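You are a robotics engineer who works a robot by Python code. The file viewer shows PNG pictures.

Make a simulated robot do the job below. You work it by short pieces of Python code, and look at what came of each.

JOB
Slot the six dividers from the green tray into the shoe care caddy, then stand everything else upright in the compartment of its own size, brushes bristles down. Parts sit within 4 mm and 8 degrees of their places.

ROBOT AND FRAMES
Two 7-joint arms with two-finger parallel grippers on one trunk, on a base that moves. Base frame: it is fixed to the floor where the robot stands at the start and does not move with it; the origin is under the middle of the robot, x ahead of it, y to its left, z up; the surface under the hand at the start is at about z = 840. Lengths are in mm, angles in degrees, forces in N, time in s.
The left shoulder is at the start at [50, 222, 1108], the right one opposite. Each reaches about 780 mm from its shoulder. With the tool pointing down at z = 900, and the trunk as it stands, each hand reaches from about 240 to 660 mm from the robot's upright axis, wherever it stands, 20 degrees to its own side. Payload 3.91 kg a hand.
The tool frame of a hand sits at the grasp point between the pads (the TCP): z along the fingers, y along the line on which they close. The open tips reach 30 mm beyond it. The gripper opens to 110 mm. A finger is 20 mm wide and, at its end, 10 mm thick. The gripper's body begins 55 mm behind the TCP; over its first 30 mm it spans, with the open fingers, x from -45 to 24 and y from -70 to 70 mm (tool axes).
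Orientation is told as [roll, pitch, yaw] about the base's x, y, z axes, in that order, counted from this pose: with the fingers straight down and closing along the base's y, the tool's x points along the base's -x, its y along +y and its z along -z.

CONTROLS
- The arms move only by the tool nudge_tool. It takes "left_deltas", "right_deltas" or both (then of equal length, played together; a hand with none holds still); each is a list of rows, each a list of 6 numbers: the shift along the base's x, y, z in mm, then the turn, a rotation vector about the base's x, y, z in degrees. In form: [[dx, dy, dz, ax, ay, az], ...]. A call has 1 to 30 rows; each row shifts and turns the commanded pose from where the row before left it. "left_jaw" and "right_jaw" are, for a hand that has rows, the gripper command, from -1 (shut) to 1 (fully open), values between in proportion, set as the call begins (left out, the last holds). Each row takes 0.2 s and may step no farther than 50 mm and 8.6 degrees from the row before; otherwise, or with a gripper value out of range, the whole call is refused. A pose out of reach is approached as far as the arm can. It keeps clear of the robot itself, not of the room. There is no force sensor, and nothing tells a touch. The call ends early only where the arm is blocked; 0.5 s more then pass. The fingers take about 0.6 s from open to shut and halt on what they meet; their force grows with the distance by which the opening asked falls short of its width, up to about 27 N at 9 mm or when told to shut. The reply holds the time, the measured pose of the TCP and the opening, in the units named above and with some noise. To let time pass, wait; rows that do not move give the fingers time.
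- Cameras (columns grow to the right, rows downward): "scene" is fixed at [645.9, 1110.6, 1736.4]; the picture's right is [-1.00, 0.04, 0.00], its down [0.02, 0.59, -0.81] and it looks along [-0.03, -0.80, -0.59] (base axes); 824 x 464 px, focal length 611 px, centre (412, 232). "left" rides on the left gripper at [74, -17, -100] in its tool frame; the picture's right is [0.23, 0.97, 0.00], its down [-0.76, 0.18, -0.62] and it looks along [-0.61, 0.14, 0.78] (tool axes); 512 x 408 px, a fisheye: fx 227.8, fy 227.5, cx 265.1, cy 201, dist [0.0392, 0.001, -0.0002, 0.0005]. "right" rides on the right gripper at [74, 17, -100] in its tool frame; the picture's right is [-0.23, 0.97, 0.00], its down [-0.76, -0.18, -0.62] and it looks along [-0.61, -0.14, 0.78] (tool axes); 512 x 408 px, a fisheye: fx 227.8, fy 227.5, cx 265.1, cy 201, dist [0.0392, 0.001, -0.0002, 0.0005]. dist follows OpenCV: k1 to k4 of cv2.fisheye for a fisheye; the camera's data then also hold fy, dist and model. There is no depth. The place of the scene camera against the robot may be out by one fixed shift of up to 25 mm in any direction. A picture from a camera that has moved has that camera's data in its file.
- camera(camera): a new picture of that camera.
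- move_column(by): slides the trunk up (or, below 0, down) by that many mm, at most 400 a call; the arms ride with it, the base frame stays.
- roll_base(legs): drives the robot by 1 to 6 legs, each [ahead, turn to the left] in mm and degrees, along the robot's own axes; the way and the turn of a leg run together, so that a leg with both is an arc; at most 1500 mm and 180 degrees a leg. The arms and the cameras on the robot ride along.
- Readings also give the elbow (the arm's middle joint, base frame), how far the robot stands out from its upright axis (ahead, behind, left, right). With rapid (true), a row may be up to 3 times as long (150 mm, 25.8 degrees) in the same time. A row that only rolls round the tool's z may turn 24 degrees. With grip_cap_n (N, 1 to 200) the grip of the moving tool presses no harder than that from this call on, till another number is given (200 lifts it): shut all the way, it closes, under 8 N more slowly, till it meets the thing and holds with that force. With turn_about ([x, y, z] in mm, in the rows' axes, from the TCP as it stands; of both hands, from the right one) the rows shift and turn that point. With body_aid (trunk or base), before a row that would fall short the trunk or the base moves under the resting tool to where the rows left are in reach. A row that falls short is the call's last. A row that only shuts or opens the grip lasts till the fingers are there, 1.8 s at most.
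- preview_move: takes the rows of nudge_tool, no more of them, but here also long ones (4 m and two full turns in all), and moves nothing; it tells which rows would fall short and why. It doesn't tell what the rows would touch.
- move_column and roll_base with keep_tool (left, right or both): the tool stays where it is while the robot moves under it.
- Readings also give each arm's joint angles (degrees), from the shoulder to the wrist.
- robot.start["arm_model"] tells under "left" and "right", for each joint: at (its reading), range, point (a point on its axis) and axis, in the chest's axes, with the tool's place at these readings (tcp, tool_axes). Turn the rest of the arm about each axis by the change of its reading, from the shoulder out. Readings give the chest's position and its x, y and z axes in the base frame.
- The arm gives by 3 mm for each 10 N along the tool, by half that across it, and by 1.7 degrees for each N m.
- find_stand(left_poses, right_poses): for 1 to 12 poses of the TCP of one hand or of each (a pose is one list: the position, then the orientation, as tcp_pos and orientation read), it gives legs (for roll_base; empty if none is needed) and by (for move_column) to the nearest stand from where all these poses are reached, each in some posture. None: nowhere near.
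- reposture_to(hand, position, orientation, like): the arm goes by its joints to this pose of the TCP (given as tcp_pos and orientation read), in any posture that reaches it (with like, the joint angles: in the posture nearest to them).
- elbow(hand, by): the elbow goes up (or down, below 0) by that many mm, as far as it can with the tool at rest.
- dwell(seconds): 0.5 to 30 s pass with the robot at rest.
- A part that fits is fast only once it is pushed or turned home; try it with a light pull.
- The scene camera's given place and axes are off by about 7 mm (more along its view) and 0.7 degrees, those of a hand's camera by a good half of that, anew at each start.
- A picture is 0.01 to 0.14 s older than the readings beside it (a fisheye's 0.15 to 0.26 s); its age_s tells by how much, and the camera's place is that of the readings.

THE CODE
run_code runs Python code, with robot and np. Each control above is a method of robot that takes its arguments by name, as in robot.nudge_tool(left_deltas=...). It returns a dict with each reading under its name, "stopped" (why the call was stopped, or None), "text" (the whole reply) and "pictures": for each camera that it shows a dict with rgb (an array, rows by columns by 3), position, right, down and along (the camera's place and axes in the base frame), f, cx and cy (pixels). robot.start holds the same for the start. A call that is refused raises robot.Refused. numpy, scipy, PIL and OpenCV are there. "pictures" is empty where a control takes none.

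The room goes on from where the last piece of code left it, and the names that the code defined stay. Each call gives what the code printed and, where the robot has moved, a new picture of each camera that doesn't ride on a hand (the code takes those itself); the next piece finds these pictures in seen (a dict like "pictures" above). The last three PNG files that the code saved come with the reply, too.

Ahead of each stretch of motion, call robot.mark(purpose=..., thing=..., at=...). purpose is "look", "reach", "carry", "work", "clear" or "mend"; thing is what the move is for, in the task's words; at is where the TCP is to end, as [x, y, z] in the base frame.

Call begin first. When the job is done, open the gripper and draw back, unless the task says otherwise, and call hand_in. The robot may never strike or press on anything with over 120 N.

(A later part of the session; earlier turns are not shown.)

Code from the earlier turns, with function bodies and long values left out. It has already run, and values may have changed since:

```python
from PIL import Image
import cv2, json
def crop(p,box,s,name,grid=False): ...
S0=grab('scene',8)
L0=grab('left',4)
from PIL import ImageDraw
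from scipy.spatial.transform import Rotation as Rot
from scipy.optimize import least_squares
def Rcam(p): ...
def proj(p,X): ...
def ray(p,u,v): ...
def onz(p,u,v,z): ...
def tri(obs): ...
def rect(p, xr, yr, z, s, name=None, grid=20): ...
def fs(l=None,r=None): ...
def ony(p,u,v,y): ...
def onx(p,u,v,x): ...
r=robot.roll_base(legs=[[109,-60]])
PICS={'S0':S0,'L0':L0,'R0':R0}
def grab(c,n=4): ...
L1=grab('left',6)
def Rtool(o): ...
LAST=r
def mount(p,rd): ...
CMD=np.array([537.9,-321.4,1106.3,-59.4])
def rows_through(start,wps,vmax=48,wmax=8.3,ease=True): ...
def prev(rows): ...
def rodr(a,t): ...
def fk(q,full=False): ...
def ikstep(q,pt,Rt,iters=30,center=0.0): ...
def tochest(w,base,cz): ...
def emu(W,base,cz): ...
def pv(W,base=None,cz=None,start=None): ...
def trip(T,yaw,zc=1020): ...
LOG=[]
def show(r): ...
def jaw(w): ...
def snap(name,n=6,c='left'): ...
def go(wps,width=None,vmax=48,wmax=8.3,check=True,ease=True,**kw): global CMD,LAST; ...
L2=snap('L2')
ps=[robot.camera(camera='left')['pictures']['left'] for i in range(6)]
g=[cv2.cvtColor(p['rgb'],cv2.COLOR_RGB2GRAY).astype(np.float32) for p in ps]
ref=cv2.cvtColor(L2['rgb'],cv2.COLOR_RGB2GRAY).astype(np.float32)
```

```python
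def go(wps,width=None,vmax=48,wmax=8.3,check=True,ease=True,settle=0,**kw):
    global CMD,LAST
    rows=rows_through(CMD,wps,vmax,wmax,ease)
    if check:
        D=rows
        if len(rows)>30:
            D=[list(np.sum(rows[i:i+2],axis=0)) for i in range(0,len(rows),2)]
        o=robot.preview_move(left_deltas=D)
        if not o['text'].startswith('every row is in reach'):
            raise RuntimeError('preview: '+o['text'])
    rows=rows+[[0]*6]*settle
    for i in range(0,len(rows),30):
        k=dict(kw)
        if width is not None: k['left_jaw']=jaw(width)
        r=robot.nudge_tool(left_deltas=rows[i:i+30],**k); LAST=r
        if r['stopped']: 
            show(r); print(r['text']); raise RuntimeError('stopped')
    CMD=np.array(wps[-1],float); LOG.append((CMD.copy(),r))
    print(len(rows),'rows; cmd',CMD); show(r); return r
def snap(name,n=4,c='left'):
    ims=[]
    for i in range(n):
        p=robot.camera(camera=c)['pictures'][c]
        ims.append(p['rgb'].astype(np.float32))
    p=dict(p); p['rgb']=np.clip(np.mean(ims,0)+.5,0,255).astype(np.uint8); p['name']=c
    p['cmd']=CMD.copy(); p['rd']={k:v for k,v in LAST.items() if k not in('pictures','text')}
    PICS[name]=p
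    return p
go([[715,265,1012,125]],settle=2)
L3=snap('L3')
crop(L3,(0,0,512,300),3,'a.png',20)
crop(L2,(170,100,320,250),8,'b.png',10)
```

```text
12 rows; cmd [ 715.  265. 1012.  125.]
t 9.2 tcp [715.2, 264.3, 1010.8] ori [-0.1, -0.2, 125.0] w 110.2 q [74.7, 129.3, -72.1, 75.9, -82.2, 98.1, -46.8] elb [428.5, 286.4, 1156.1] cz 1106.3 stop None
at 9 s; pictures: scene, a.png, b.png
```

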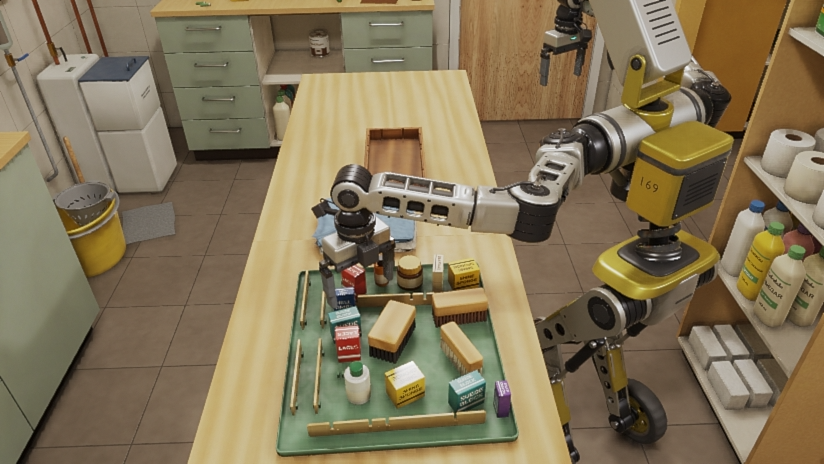

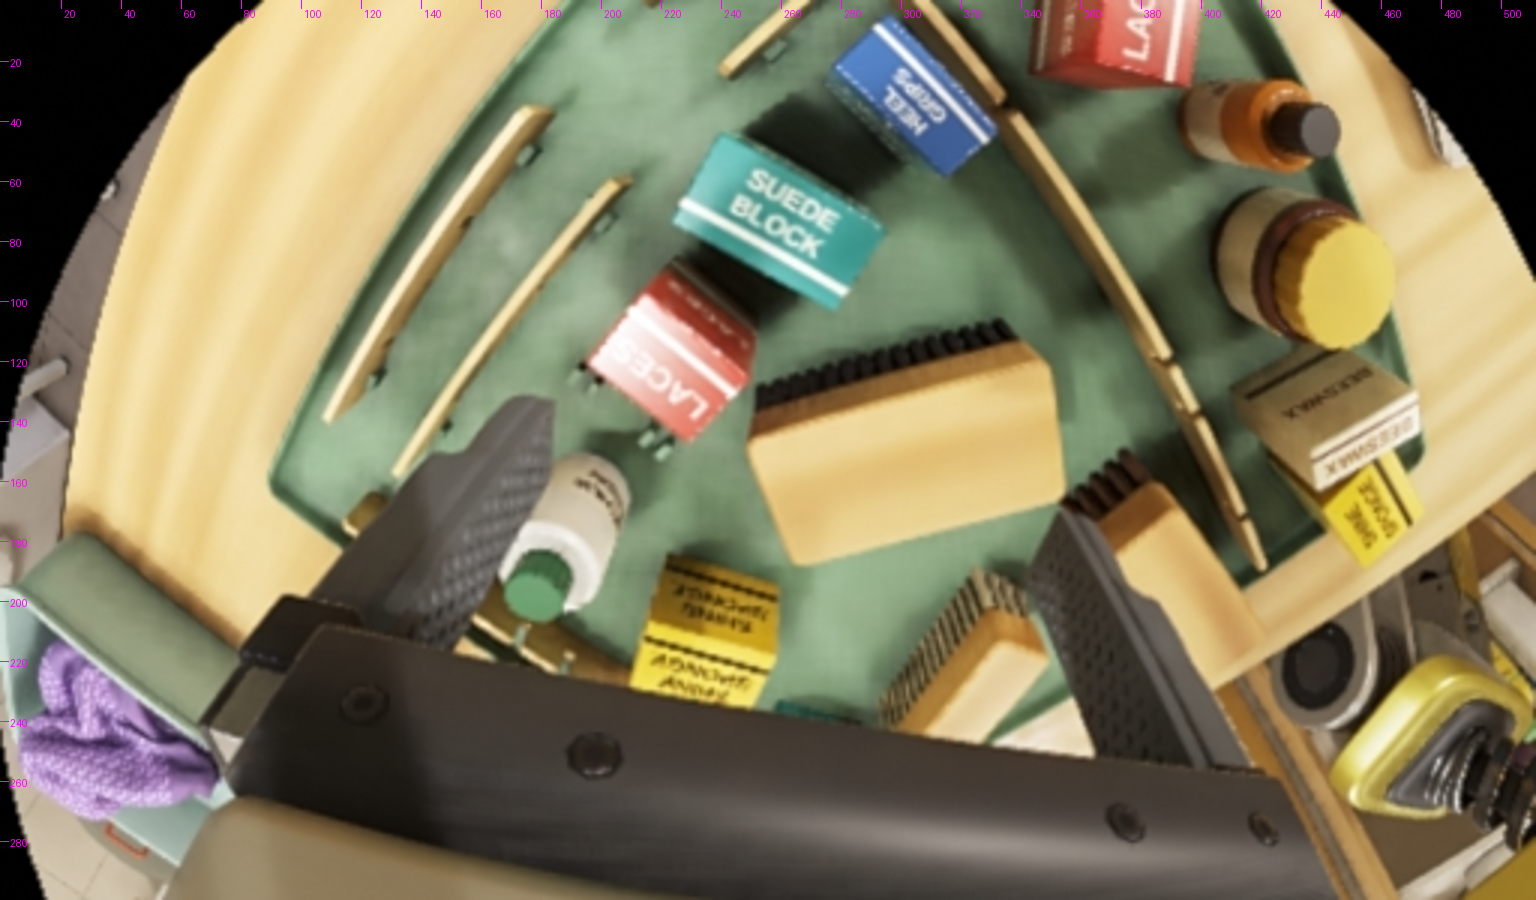

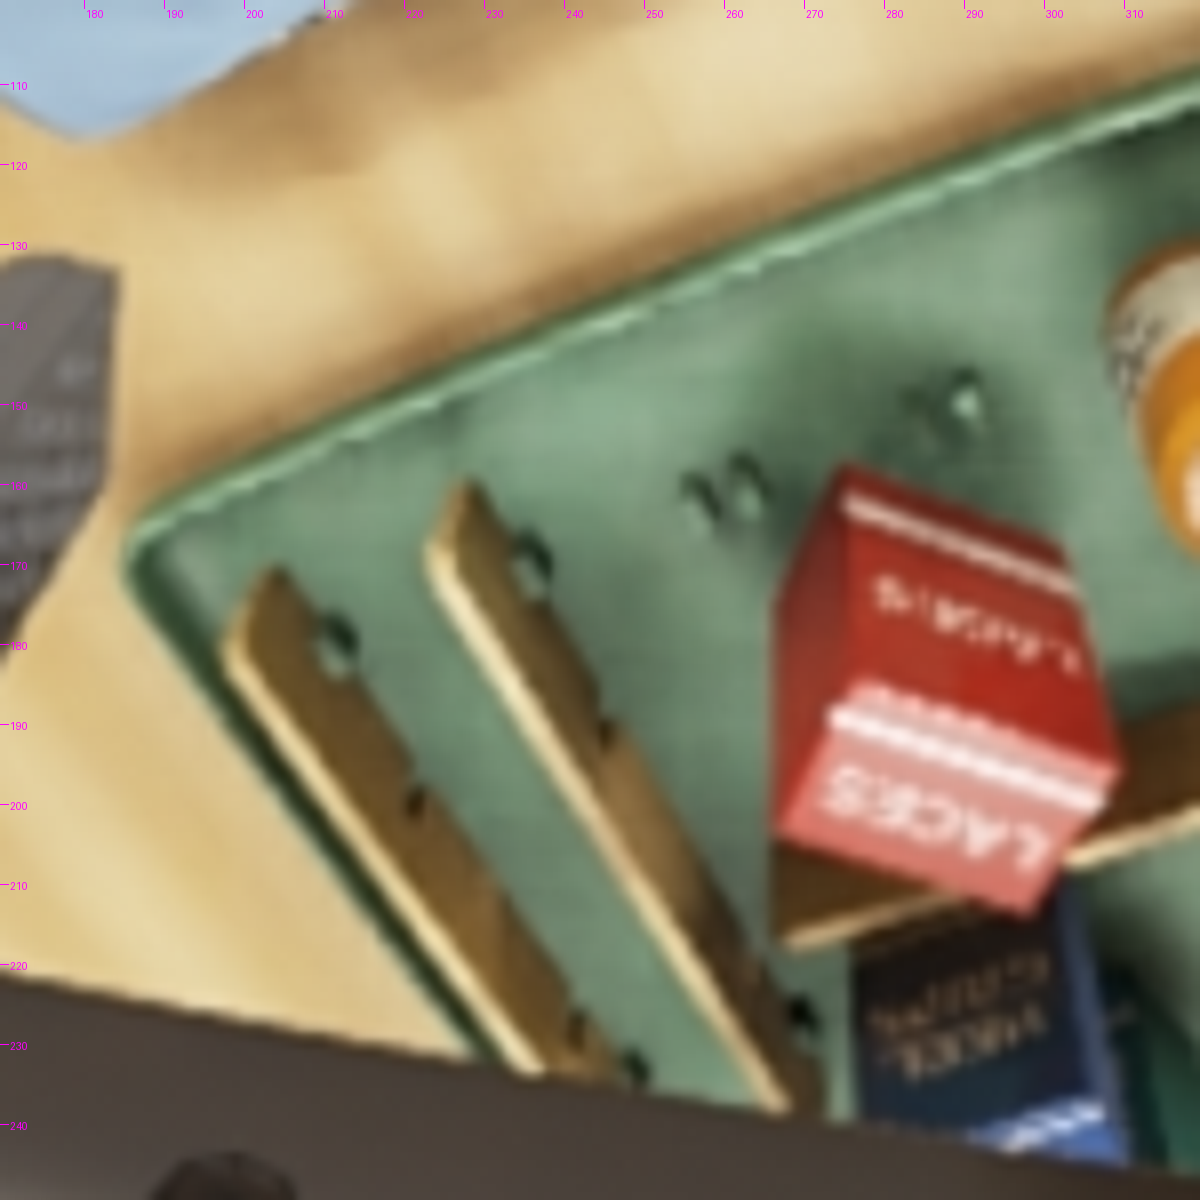

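```python
go([[660,430,1000,170],[642,464,965,181.5]],width=36,settle=2)
L4=snap('L4'); S4=snap('S4',c='scene')
crop(L4,(0,0,512,300),3,'a.png',20)
rect(L4,(440,800),(330,540),878,4,'b.png',20)
```

```text
10 rows; cmd [642.  464.  965.  181.5]
t 11.4 tcp [641.6, 463.2, 965.1] ori [-0.2, -0.1, -178.7] w 35.8 q [81.6, 134.0, -85.1, 43.3, -85.4, 93.4, -29.6] elb [405.4, 297.4, 1139.6] cz 1106.1 stop None
at 11 s; pictures: scene, a.png, b.png
```

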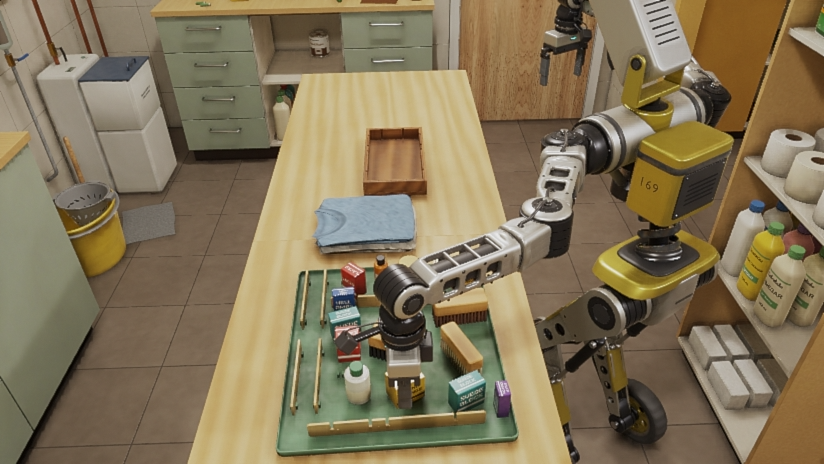

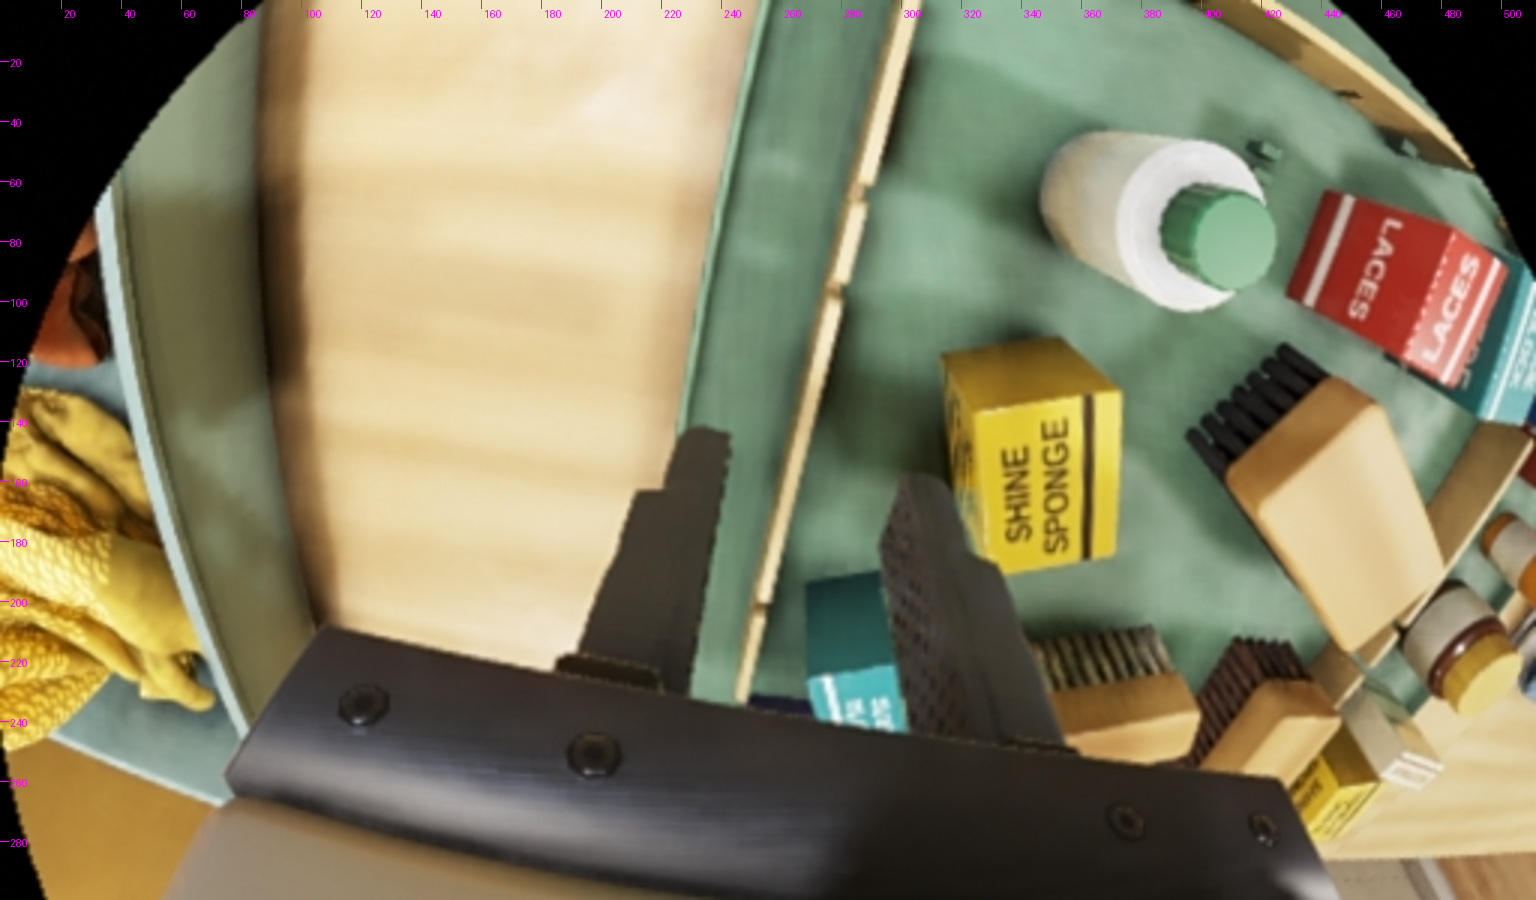

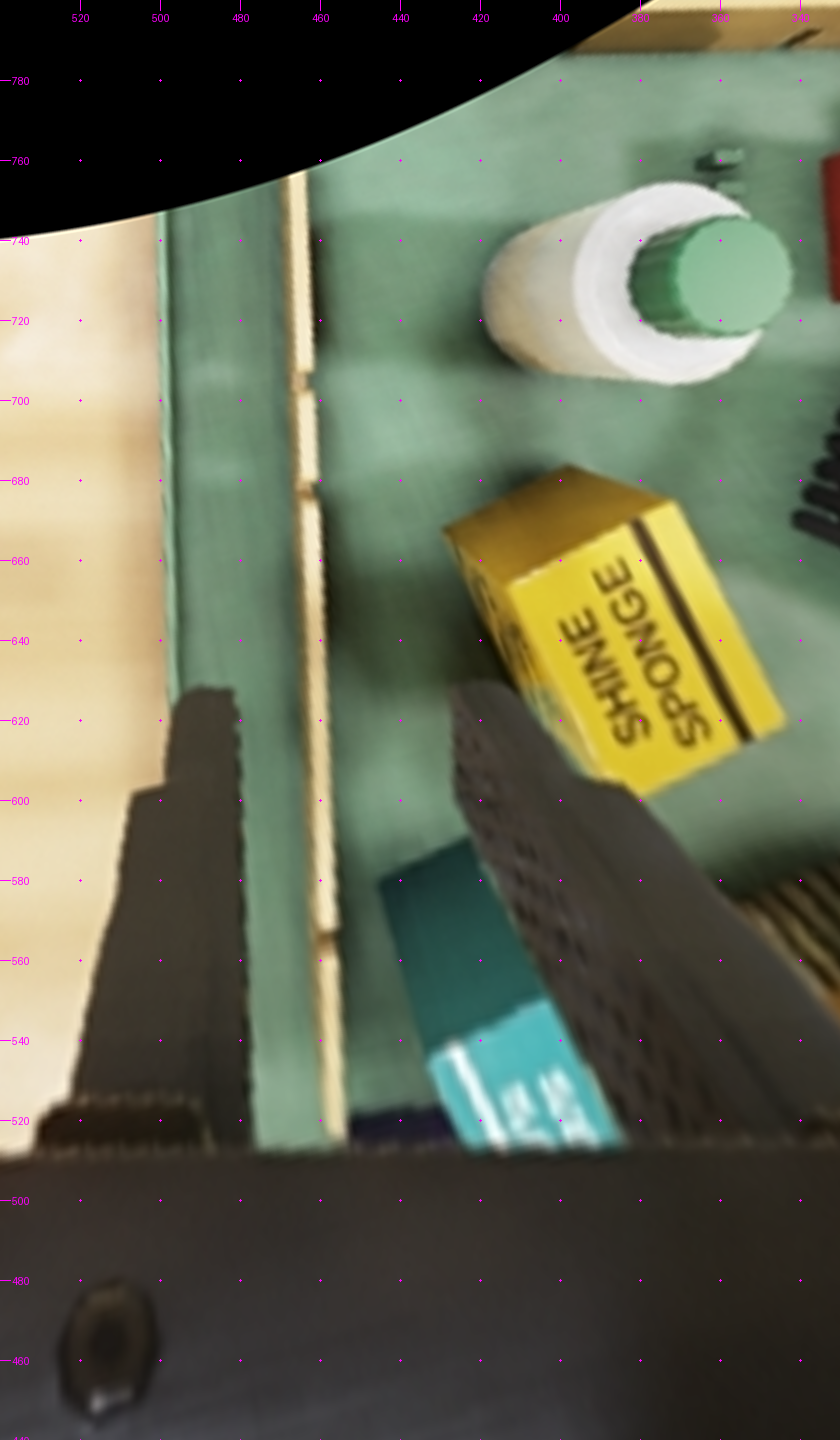

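```python
M0t=np.array([74.3,-16.6,-100.0]); 
_M=np.mean([mount(PICS[k],PICS[k]['rd'])[1] for k in ('L0','L1','L2','L3','L4')],0); U,_,Vt=np.linalg.svd(_M); M0R=U@Vt
for k in ('L0','L1','L2','L3','L4'): print(k,mount(PICS[k],PICS[k]['rd'])[0], PICS[k]['position']-Rcam(PICS[k]).T@M0R@M0t-PICS[k]['cmd'][:3])
def rv(a): return Rot.from_rotvec(np.radians(a)).as_matrix()
def toolpose(p):
    Rt=Rcam(p).T@M0R; t1=p['position']-Rt@M0t
    if 'rd' in p:
        t1=(t1+np.array(p['rd']['left_tcp_pos']))/2
        Rt=Rot.from_matrix([Rt,Rtool(p['rd']['left_orientation'])]).mean().as_matrix()
    return t1,Rt
def cam(name,P):
    p=PICS[name]; q={k:p[k] for k in p if k in('f','fy','cx','cy','dist','model','rgb')}
    if p['name']=='left':
        if 'tp' not in p: p['tp']=toolpose(p)
        t,Rt=p['tp']; e=P.get('v_'+name,np.zeros(6)); m=P['mount']
        t=t+e[:3]; Rt=rv(e[3:])@Rt
        q['position']=t+Rt@(M0t+m[:3]); R=(Rt@rv(m[3:])@M0R.T).T; q['tool']=(t,Rt)
    else:
        m=P[p['name']]; q['position']=p['position']+m[:3]; R=Rcam(p)@rv(m[3:]).T
    q['right'],q['down'],q['along']=R; return q
def boxc(b,z0):
    x,y,a,L,W,H=b[:6]; c,s=np.cos(np.radians(a)),np.sin(np.radians(a))
    o=np.array([[1,1],[-1,1],[-1,-1],[1,-1]])*[L/2,W/2]; xy=o@np.array([[c,s],[-s,c]])+[x,y]
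    return np.vstack([np.c_[xy,np.full(4,z0+H)],np.c_[xy,np.full(4,z0)]])
s6=lambda *a:[('S0',X/6+269.5,Y/6+244.5) for X,Y in a]
k3=lambda n,*a:[(n,X/3-.5,Y/3-.5) for X,Y in a]
def l0(*a): return [('L0',)+tuple(proj(L0,[950-Y/2.2,600-X/2.2,845])) for X,Y in a]
OB={ # top picks, bottom picks, height guess
'sponge2':(s6((690,768),(857,695),(932,793),(762,868))+k3('L4',(970,411),(1122,390),(1116,556))+l0((320,560),(417,510),(483,638),(385,688)), s6((767,982),(930,912),(697,882))+k3('L4',(941,355),(1060,337))+l0((445,763),(527,722)),55),
'suede2':(s6((1073,823),(1243,750),(1297,820),(1127,897))+k3('L4',(808,679)),s6((1070,948),(1290,948))+k3('L4',(805,582)),60),
'purple':(s6((1352,817),(1422,810),(1445,900),(1373,908))+l0((232,992),(317,985),(238,1040)),s6((1365,1035),(1432,1030)),60),
'laces2':(s6((392,490),(531,484),(535,563),(394,570))+k3('L3',(667,268),(752,372),(692,442),(588,352))+k3('L4',(1450,226),(1510,265),(1456,392),(1400,357)),s6((410,705),(545,695))+k3('L4',(1326,191),(1286,296)),60),
'suede1':(s6((350,410),(519,368),(542,430),(366,472))+k3('L3',(725,135),(885,229),(836,309),(673,222)),[],60),
'heel':(s6((372,260),(503,251),(507,298),(375,308))+k3('L3',(885,16),(997,129),(947,177),(831,68)),[],60),
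'laces1':(s6((427,148),(482,103),(572,150),(515,197))+k3('L2',(823,565),(930,586),(897,642),(799,612)),s6((580,285))+k3('L2',(828,475),(908,498)),60),
'wax':(s6((985,55),(1040,58),(1040,162),(976,160))+k3('L2',(1280,380),(1322,376),(1307,510),(1263,516))+k3('L3',(1312,462),(1416,405),(1421,433),(1315,490)),k3('L2',(1199,330),(1238,323)),65),
'sponge1':(s6((1068,103),(1222,78),(1260,150),(1103,180))+k3('L2',(1420,320),(1430,405),(1338,462))+l0((1183,862),(1215,997)),k3('L2',(1350,286))+l0((1040,930),(1072,1053)),55),
'bigbrush':(s6((722,326),(875,368),(750,597),(586,547))+k3('L3',(745,442),(1047,357),(1067,499),(795,570))+l0((640,418),(885,535),(825,668),(582,545)),[],55),
'brownbrush':(s6((972,283),(1277,255),(1307,347),(995,382))+l0((815,765),(920,748),(955,1020),(848,1038)),[],55),
'narrowbrush':(s6((1023,487),(1103,455),(1280,680),(1198,720))+l0((440,893),(683,775),(712,835),(472,950)),[],55)}
PTS={'jar':s6((837,105))+k3('L2',(1142,438))+k3('L3',(1347,281))+k3('L4',(1490,683)),
'orange':s6((664,78))+k3('L2',(996,498))+k3('L3',(1316,130)),
'green':s6((517,725))+k3('L3',(535,595))+k3('L4',(1233,241)),
'c1':[('S0',426,180.5),('L1',312,86)],'c2':[('S0',362.5,182),('L1',372,160.5)],'c3':[('S0',421,126.7),('L1',185.5,207.5)]}
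P={'mount':np.zeros(6),'scene':np.zeros(6),'z0':np.array([843.])}
for k in ('L0','L1','L2','L3','L4'): P['v_'+k]=np.zeros(6)
for n,(tp,bt,h) in OB.items():
    X=np.array([onz(S0,u,v,843+h) for _,u,v in tp[:4]])[:,:2]+[8,0]
    (cx,cy),(w,l),a=cv2.minAreaRect(X.astype(np.float32))
    if w<l: w,l,a=l,w,a+90
    P[n]=np.array([cx,cy,(a+90)%180-90,w,l,h])
for n,o in PTS.items(): P['p_'+n]=tri([(PICS[k],u,v) for k,u,v in o])[0]
def pack(P,keys): return np.concatenate([P[k] for k in keys])
def unpack(x,P,keys):
    Q=dict(P); i=0
    for k in keys: n=len(P[k]); Q[k]=x[i:i+n]; i+=n
    return Q
def res1(Q,verbose=False):
    C={k:cam(k,Q) for k in ('S0','L0','L1','L2','L3','L4')}; R=[]
    for n,(tp,bt,h) in OB.items():
        c=boxc(Q[n],Q['z0'][0]); pr={k:proj(C[k],c) for k in set(o[0] for o in tp+bt)}
        rr=[]
        for obs,sl in ((tp,slice(0,4)),(bt,slice(4,8))):
            for k,u,v in obs:
                d=pr[k][sl]-[u,v]; e=d[np.argmin((d**2).sum(1))]; rr.append(e); R.append(e/0.5)
        if verbose: print(n,Q[n],np.linalg.norm(rr,axis=1))
    for n,o in PTS.items():
        rr=[proj(C[k],Q['p_'+n])-[u,v] for k,u,v in o]; R+=[e/0.5 for e in rr]
        if verbose: print(n,Q['p_'+n],np.linalg.norm(rr,axis=1))
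    R.append(Q['mount']/[2.5,2.5,2.5,.3,.3,.3]); R.append(Q['scene']/[15,15,15,.5,.5,.5])
    for k in Q:
        if k.startswith('v_'): R.append(Q[k]/np.array([.4,.4,.4,.05,.05,.05])/(3 if k=='v_L2' else 1))
    return np.concatenate(R)
keys=list(P)
s=least_squares(lambda x:res1(unpack(x,P,keys)),pack(P,keys),loss='soft_l1',f_scale=1.5,max_nfev=40)
P=unpack(s.x,P,keys); res1(P,True)
np.set_printoptions(precision=2)
for k in keys[:8]: print(k,P[k])
```

```text
L0 [  74.4  -15.7 -100.3] [ 0.4  1.1 -0.6]
L1 [ 74.5 -17.1 -99.2] [-0.3 -0.  -0.8]
L2 [ 72.6 -16.5 -99. ] [0.2 1.1 0.8]
L3 [  73.2  -17.3 -101. ] [ 0.1  0.6 -0.2]
L4 [  73.3  -18.7 -100.7] [-1.3  1.3  0.6]
sponge2 [640.7 389.7  27.3  56.1  42.9  50.8] [0.1 0.2 0.2 0.6 0.8 0.5 0.6 0.2 0.2 0.2 0.2 0.5 1.  0.1 0.7 0.6 0.4 0.3]
suede2 [534.3 414.2  25.4  56.7  29.7  55.7] [0.1 0.  0.4 0.1 0.4 0.1 0.4 0.5]
purple [476.5 432.  -85.9  31.4  19.5  58.7] [0.2 0.3 0.3 0.8 0.6 0.1 0.4 0.6 0.5]
laces2 [745.2 291.4   3.6  43.2  33.7  60.6] [0.2 0.8 0.9 0.2 4.9 3.2 0.9 1.4 1.1 2.4 0.8 1.6 0.2 0.7 1.  0.3]
suede1 [753.9 238.8  17.6  55.4  29.6  54.2] [0.2 0.4 0.2 1.1 0.9 0.7 0.6 0.5]
heel [758.1 186.6   6.1  42.7  20.1  67.6] [1.1 0.5 0.8 0.1 0.1 0.5 0.3 0.1]
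laces1 [742.1 113.4 -40.5  42.2  29.6  62.6] [0.6 0.1 0.2 0.6 3.3 0.4 0.5 0.8 0.4 1.9 2. ]
wax [562.4 103.7  83.6  57.4  19.7  64. ] [0.5 0.4 0.6 0.6 1.2 0.6 0.9 1.1 2.6 4.3 0.4 1.  0.4 0.3]
sponge1 [508.2  98.3  13.3  56.4  42.3  49.6] [0.1 0.9 0.4 0.6 0.4 0.1 1.3 0.5 0.9 0.6 0.7 1.3]
bigbrush [661.3 259.9  66.3 105.5  55.9  53.7] [0.7 0.6 0.3 0.3 0.2 1.  0.3 0.6 0.3 1.  1.6 1.1]
brownbrush [526.3 201.1   7.3 105.7  42.3  52.7] [2.  0.5 1.1 0.1 0.5 0.7 0.2 1.3]
narrowbrush [535.9 320.2 -64.4 104.   26.9  54.4] [0.4 1.1 0.4 1.3 0.8 0.2 0.6 1. ]
jar [623.5  86.  898.6] [0.3 0.4 0.3 0.5]
orange [684.2  84.  912.1] [0.3 0.4 0.4]
green [723.8 388.1 921.7] [0.4 0.1 0.2]
c1 [ 569.5 -264.7  885. ] [0.6 0.3]
c2 [ 733.2 -266.5  884.5] [0.2 0.2]
c3 [ 565.9 -574.3  883.2] [0.1 0.1]
mount [-4.27 -0.86 -0.19  0.23  0.01 -0.18]
scene [ -5.4  -14.47  -7.8    0.21  -0.87   0.19]
z0 [845.37]
v_L0 [ 0.15 -0.01  0.06  0.01 -0.02 -0.02]
v_L1 [-0.05 -0.    0.02 -0.    0.    0.  ]
v_L2 [ 0.62  0.3  -1.   -0.03 -0.23  0.08]
v_L3 [-0.2  -0.25  0.06 -0.01 -0.    0.02]
v_L4 [ 0.03  0.24 -0.04  0.   -0.01 -0.  ]
at 11 s; pictures: none, as the robot has not moved
```

```python
from scipy.ndimage import map_coordinates
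EZ=np.array([0,0,1.])
def frame(x,y,a,z): return np.array([x,y,z]),rv([0,0,a])
def box_edges(t,R,L,W,z0,z1,which='tvb',trim=2.5):
    E=[]; c=np.array([[1,1],[-1,1],[-1,-1],[1,-1]])*[L/2,W/2]; N=np.array([[0,1,0],[-1,0,0],[0,-1,0],[1,0,0.]])
    for i in range(4):
        a,b=c[i],c[(i+1)%4]
        if 't' in which: E.append(([*a,z1],[*b,z1],N[i],EZ))
        if 'b' in which: E.append(([*a,z0],[*b,z0],N[i],N[i]))
        if 'v' in which: E.append(([*a,z0],[*a,z1],N[i],N[i-1]))
    E=np.array(E,float)@R.T; E[:,:2]+=t; return E
KIND={n:'box' for n in OB}
for n in ('bigbrush','brownbrush','narrowbrush'): KIND[n]='brush'
def zfloor(n,Q): return Q['zc'][0] if n in INCADDY else Q['z0'][0]
INCADDY=set()
def caddy_edges(Q):
    x,y,a,W,L,zt,wall,zf=Q['caddy']; t,R=frame(x,y,a,0); gx=Q['gx']; gy=Q['gy']; gw=Q['gw'][0]; E=[]
    X=np.array([1,0,0.]);Y=np.array([0,1,0.]); wi,li=W/2-wall,L/2-wall
    xs=np.r_[-wi,np.ravel([[g-gw/2,g+gw/2] for g in gx]),wi].reshape(-1,2); ys=np.r_[-li,np.ravel([[g-gw/2,g+gw/2] for g in gy]),li].reshape(-1,2)
    for s in (1,-1):
        for a0,a1 in xs:
            E.append(([a0,s*li,zt],[a1,s*li,zt],-s*Y,EZ)); E.append(([a0,s*li,zf],[a1,s*li,zf],-s*Y,-s*Y))
        for a0,a1 in ys:
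            E.append(([s*wi,a0,zt],[s*wi,a1,zt],-s*X,EZ)); E.append(([s*wi,a0,zf],[s*wi,a1,zf],-s*X,-s*X))
    E=np.array(E,float)@R.T; E[:,:2]+=t
    return np.vstack([E,box_edges(t,R,W,L,Q['ztab'][0],zt,'tvb')])
def edges(n,Q):
    k=KIND[n]
    if k=='caddy': return caddy_edges(Q)
    b=Q[n]; t,R=frame(b[0],b[1],b[2],zfloor(n,Q))
    if k=='box': return box_edges(t,R,b[3],b[4],0,b[5])
    if k=='brush': return box_edges(t,R,b[3],b[4],Q['hb'][0],b[5]-1,'tb')
    if k=='long': d=Q['dl']; return box_edges(t,R,d[0],Q['th'][0],0,d[1],'tb')
    if k=='short': d=Q['ds']; return box_edges(t,R,d[0],Q['th'][0],0,d[1],'tb')
    if k=='cyl': return np.zeros((0,4,3))
def solids(Q,names=None):
    S=[]
    for n in (names or KIND):
        k=KIND[n]
        if k=='caddy':
            x,y,a,W,L,zt,wall,zf=Q['caddy']; t,R=frame(x,y,a,0)
            for s in (1,-1):
                S.append((n,t+R@[s*(W-wall)/2,0,(zt+840)/2],R,np.array([wall/2,L/2,(zt-840)/2])))
                S.append((n,t+R@[0,s*(L-wall)/2,(zt+840)/2],R,np.array([W/2,wall/2,(zt-840)/2])))
            continue
        b=Q[n]; z=zfloor(n,Q)
        d={'long':lambda:(Q['dl'][0],Q['th'][0],Q['dl'][1]),'short':lambda:(Q['ds'][0],Q['th'][0],Q['ds'][1])}.get(k,lambda:b[3:6])()
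        S.append((n,np.array([b[0],b[1],z+d[2]/2]),rv([0,0,b[2]]),np.array(d)/2))
    return S
def hit(o,X,c,R,h):
    a=(o-c)@R; d=(X-o)@R; d=np.where(np.abs(d)<1e-9,1e-9,d)
    t0=(-h-a)/d; t1=(h-a)/d; lo=np.minimum(t0,t1).max(1); hi=np.maximum(t0,t1).min(1)
    return (lo<hi)&(lo<1)&(hi>0)
BODY=np.array([[0,345],[77,262],[63,240],[80,208],[95,195],[122,200],[122,208],[185,214],[225,222],[330,243],[428,253],[445,285],[512,285],[512,408],[0,408]],np.int32)
MASK=np.zeros((408,512),np.uint8); cv2.fillPoly(MASK,[BODY],1)
_g=cv2.dilate((L4['rgb'].max(2)<6).astype(np.uint8),np.ones((9,9),np.uint8)); _yy,_xx=np.mgrid[:408,:512]
MASK|=(np.hypot(_xx-265,_yy-201)>262).astype(np.uint8)
def visible(name,C,X,S,own):
    uv=proj(C,X); h,w=C['rgb'].shape[:2]
    ok=(uv[:,0]>4)&(uv[:,0]<w-5)&(uv[:,1]>4)&(uv[:,1]<h-5)
    if 'tool' in C:
        ok&=MASK[np.clip(uv[:,1].astype(int),0,h-1),np.clip(uv[:,0].astype(int),0,w-1)]==0
        t,Rt=C['tool']; g=PICS[name]['rd']['left_gripper_width']/2
        for s in (1,-1):
            ok&=~hit(C['position'],X,t+Rt@[0,s*(g+10),-24],Rt,np.array([16,12,38.]))
            ok&=~hit(C['position'],X,t+Rt@[0,s*(g+5),21],Rt,np.array([12,7,11.]))
        for (c,R,hh) in PICS[name].get('held',[]):
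            if own!='HELD': ok&=~hit(C['position'],X,t+Rt@c,Rt@R,hh+2)
    for poly in PICS[name].get('block',[]):
        ok&=np.array([cv2.pointPolygonTest(np.array(poly,np.float32),(float(a),float(b)),False)<0 for a,b in uv],bool)
    for n,c,R,hh in S:
        if n==own and KIND.get(n)!='caddy': continue
        ok&=~hit(C['position'],X,c,R,hh+(-0.8 if n==own else PAD))
    return ok
PAD=1.5
def find_edges(name,Q,objs,srch=2.0,step=3.0,occ=None,minmag=4):
    C=cam(name,Q); S=solids(Q,occ or objs); img=C['rgb'].astype(np.float32); out=[]
    for n in objs:
        E=edges(n,Q); ei=[];ss=[]
        for i,(a,b,n1,n2) in enumerate(E):
            v=C['position']-(a+b)/2; v/=np.linalg.norm(v)
            if max(v@n1,v@n2)<0.08: continue
            px=np.linalg.norm(np.diff(proj(C,[a,b]),axis=0)); 
            if px<5: continue
            m=max(1,int((px-4)/step)); s=(2+(np.arange(m)+.5)*(px-4)/m)/px; ei+=[i]*m; ss+=list(s)
        if not ei: continue
        ei=np.array(ei); ss=np.array(ss); d=E[ei,1]-E[ei,0]; X=E[ei,0]+d*ss[:,None]
        ok=visible(name,C,X,S,n); ei,ss,d,X=ei[ok],ss[ok],d[ok],X[ok]
        if not len(ei): continue
        uv=proj(C,X); tg=proj(C,X+d/np.linalg.norm(d,axis=1)[:,None]*.2)-uv; tg/=np.linalg.norm(tg,axis=1)[:,None]; nr=np.c_[-tg[:,1],tg[:,0]]
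        o=np.arange(-srch-1,srch+1.01,.25); pr=0
        for l in (-1,0,1):
            pp=uv[:,None]+nr[:,None]*o[None,:,None]+tg[:,None]*l
            pr=pr+np.stack([map_coordinates(img[...,c],[pp[...,1],pp[...,0]],order=1) for c in range(3)],-1)/3
        g=np.linalg.norm(pr[:,4:]-pr[:,:-4],axis=2); oo=o[2:-2]
        g=np.array([np.convolve(np.pad(a,1,'edge'),[.25,.5,.25],'valid') for a in g])
        pk=np.zeros_like(g,bool); pk[:,1:-1]=(g[:,1:-1]>=g[:,:-2])&(g[:,1:-1]>g[:,2:])
        sc=np.where(pk,g*np.exp(-.5*(oo/(srch*.7))**2),0); j=np.clip(sc.argmax(1),1,len(oo)-2); I=np.arange(len(j))
        den=g[I,j-1]-2*g[I,j]+g[I,j+1]; off=oo[j]+.25*np.clip(.5*(g[I,j-1]-g[I,j+1])/np.where(den<0,den,-1),-1,1)
        mag=g[I,j]; ok=(sc.max(1)>0)&(mag>minmag)&(np.abs(off)<=srch)
        if ok.any(): out.append((name,n,ei[ok],ss[ok],(uv+nr*off[:,None])[ok],nr[ok],np.clip(mag[ok]/30,.2,1)))
    return out
def eres(Q,obs):
    C={};EE={};R=[]
    for name,n,ei,ss,uv,nr,w in obs:
        if name not in C: C[name]=cam(name,Q)
        if n not in EE: EE[n]=edges(n,Q)
        E=EE[n]; X=E[ei,0]+(E[ei,1]-E[ei,0])*ss[:,None]
        R.append(((proj(C[name],X)-uv)*nr).sum(1)*w/0.45)
    return np.concatenate(R)
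def draw(name,Q,objs,box,s,fn,obs=None,occ=None):
    C=cam(name,Q); x0,y0,x1,y1=box; S=solids(Q,occ or objs)
    im=Image.fromarray(C['rgb']).crop(box).resize((int((x1-x0)*s),int((y1-y0)*s)),Image.BICUBIC); d=ImageDraw.Draw(im)
    for n in objs:
        for a,b,n1,n2 in edges(n,Q):
            v=C['position']-(a+b)/2
            if max(v@n1,v@n2)<0: continue
            X=a+np.linspace(0,1,max(4,int(np.linalg.norm(b-a)/1.5)))[:,None]*(b-a); X=X[visible(name,C,X,S,n)]
            for u,v in (proj(C,X)+.5-[x0,y0])*s: d.rectangle([u-.5,v-.5,u+.5,v+.5],fill=(255,0,255))
    if fn: im.save(fn)
    return im
P.update(hb=np.array([30.]),th=np.array([5.]),dl=np.array([300.,33]),ds=np.array([156.,33]),zc=np.array([846.]),ztab=np.array([840.]),
 caddy=np.array([650.,-420.5,-0.6,166,310,884,10,846]),gx=np.array([-24.,39]),gy=np.array([-107.,-46,-18,97]),gw=np.array([7.]))
for n,(X,d,h) in {'jar':(P['p_jar'],54,54),'orange':(P['p_orange'],30,67),'green':(P['p_green'],42,77)}.items(): P[n]=np.array([X[0],X[1],0,d,d,h]); KIND[n]='cyl'
KIND['caddy']='caddy'
C0=cam('S0',P)
def ends(a,b,z=878):
    A=onz(C0,a[0]/6+269.5,a[1]/6+244.5,z);B=onz(C0,b[0]/6+269.5,b[1]/6+244.5,z); d=A-B; print(A,B,np.linalg.norm(d)); return np.array([*(A+B)[:2]/2,np.degrees(np.arctan2(d[1],d[0]))])
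P['long1']=ends((222,1076),(1295,993)); P['long2']=ends((365,313),(1200,272))
for n,a,b in (('s1',(190,450),(223,152)),('s2',(312,447),(332,147)),('s3',(132,968),(176,566)),('s4',(272,960),(302,560))): P[n]=ends(a,b); KIND[n]='short'
KIND['long1']=KIND['long2']='long'
P['long2'][:]=[653,157,1.6]
ALL=list(KIND)
draw('S0',P,ALL,(270,245,530,464),6,'a.png'); draw('L3',P,ALL,(60,0,500,260),3.5,'b.png'); draw('L4',P,ALL,(180,0,512,280),4,'c.png');
```

```text
[804.62 469.97 878.  ] [507.52 456.5  878.  ] 297.40336186086404
[787.37 163.04 878.  ] [500.7  157.19 878.  ] 286.72628745583177
[840.06 226.28 878.  ] [844.79  74.67 878.  ] 151.68461689673427
[800.14 226.92 878.  ] [805.62  73.96 878.  ] 153.05840044424366
[833.8 432.6 878. ] [838.81 278.   878.  ] 154.68569494982188
[794.44 431.72 878.  ] [799.11 277.4  878.  ] 154.38652159531875
at 11 s; pictures: a.png, b.png, c.png
```

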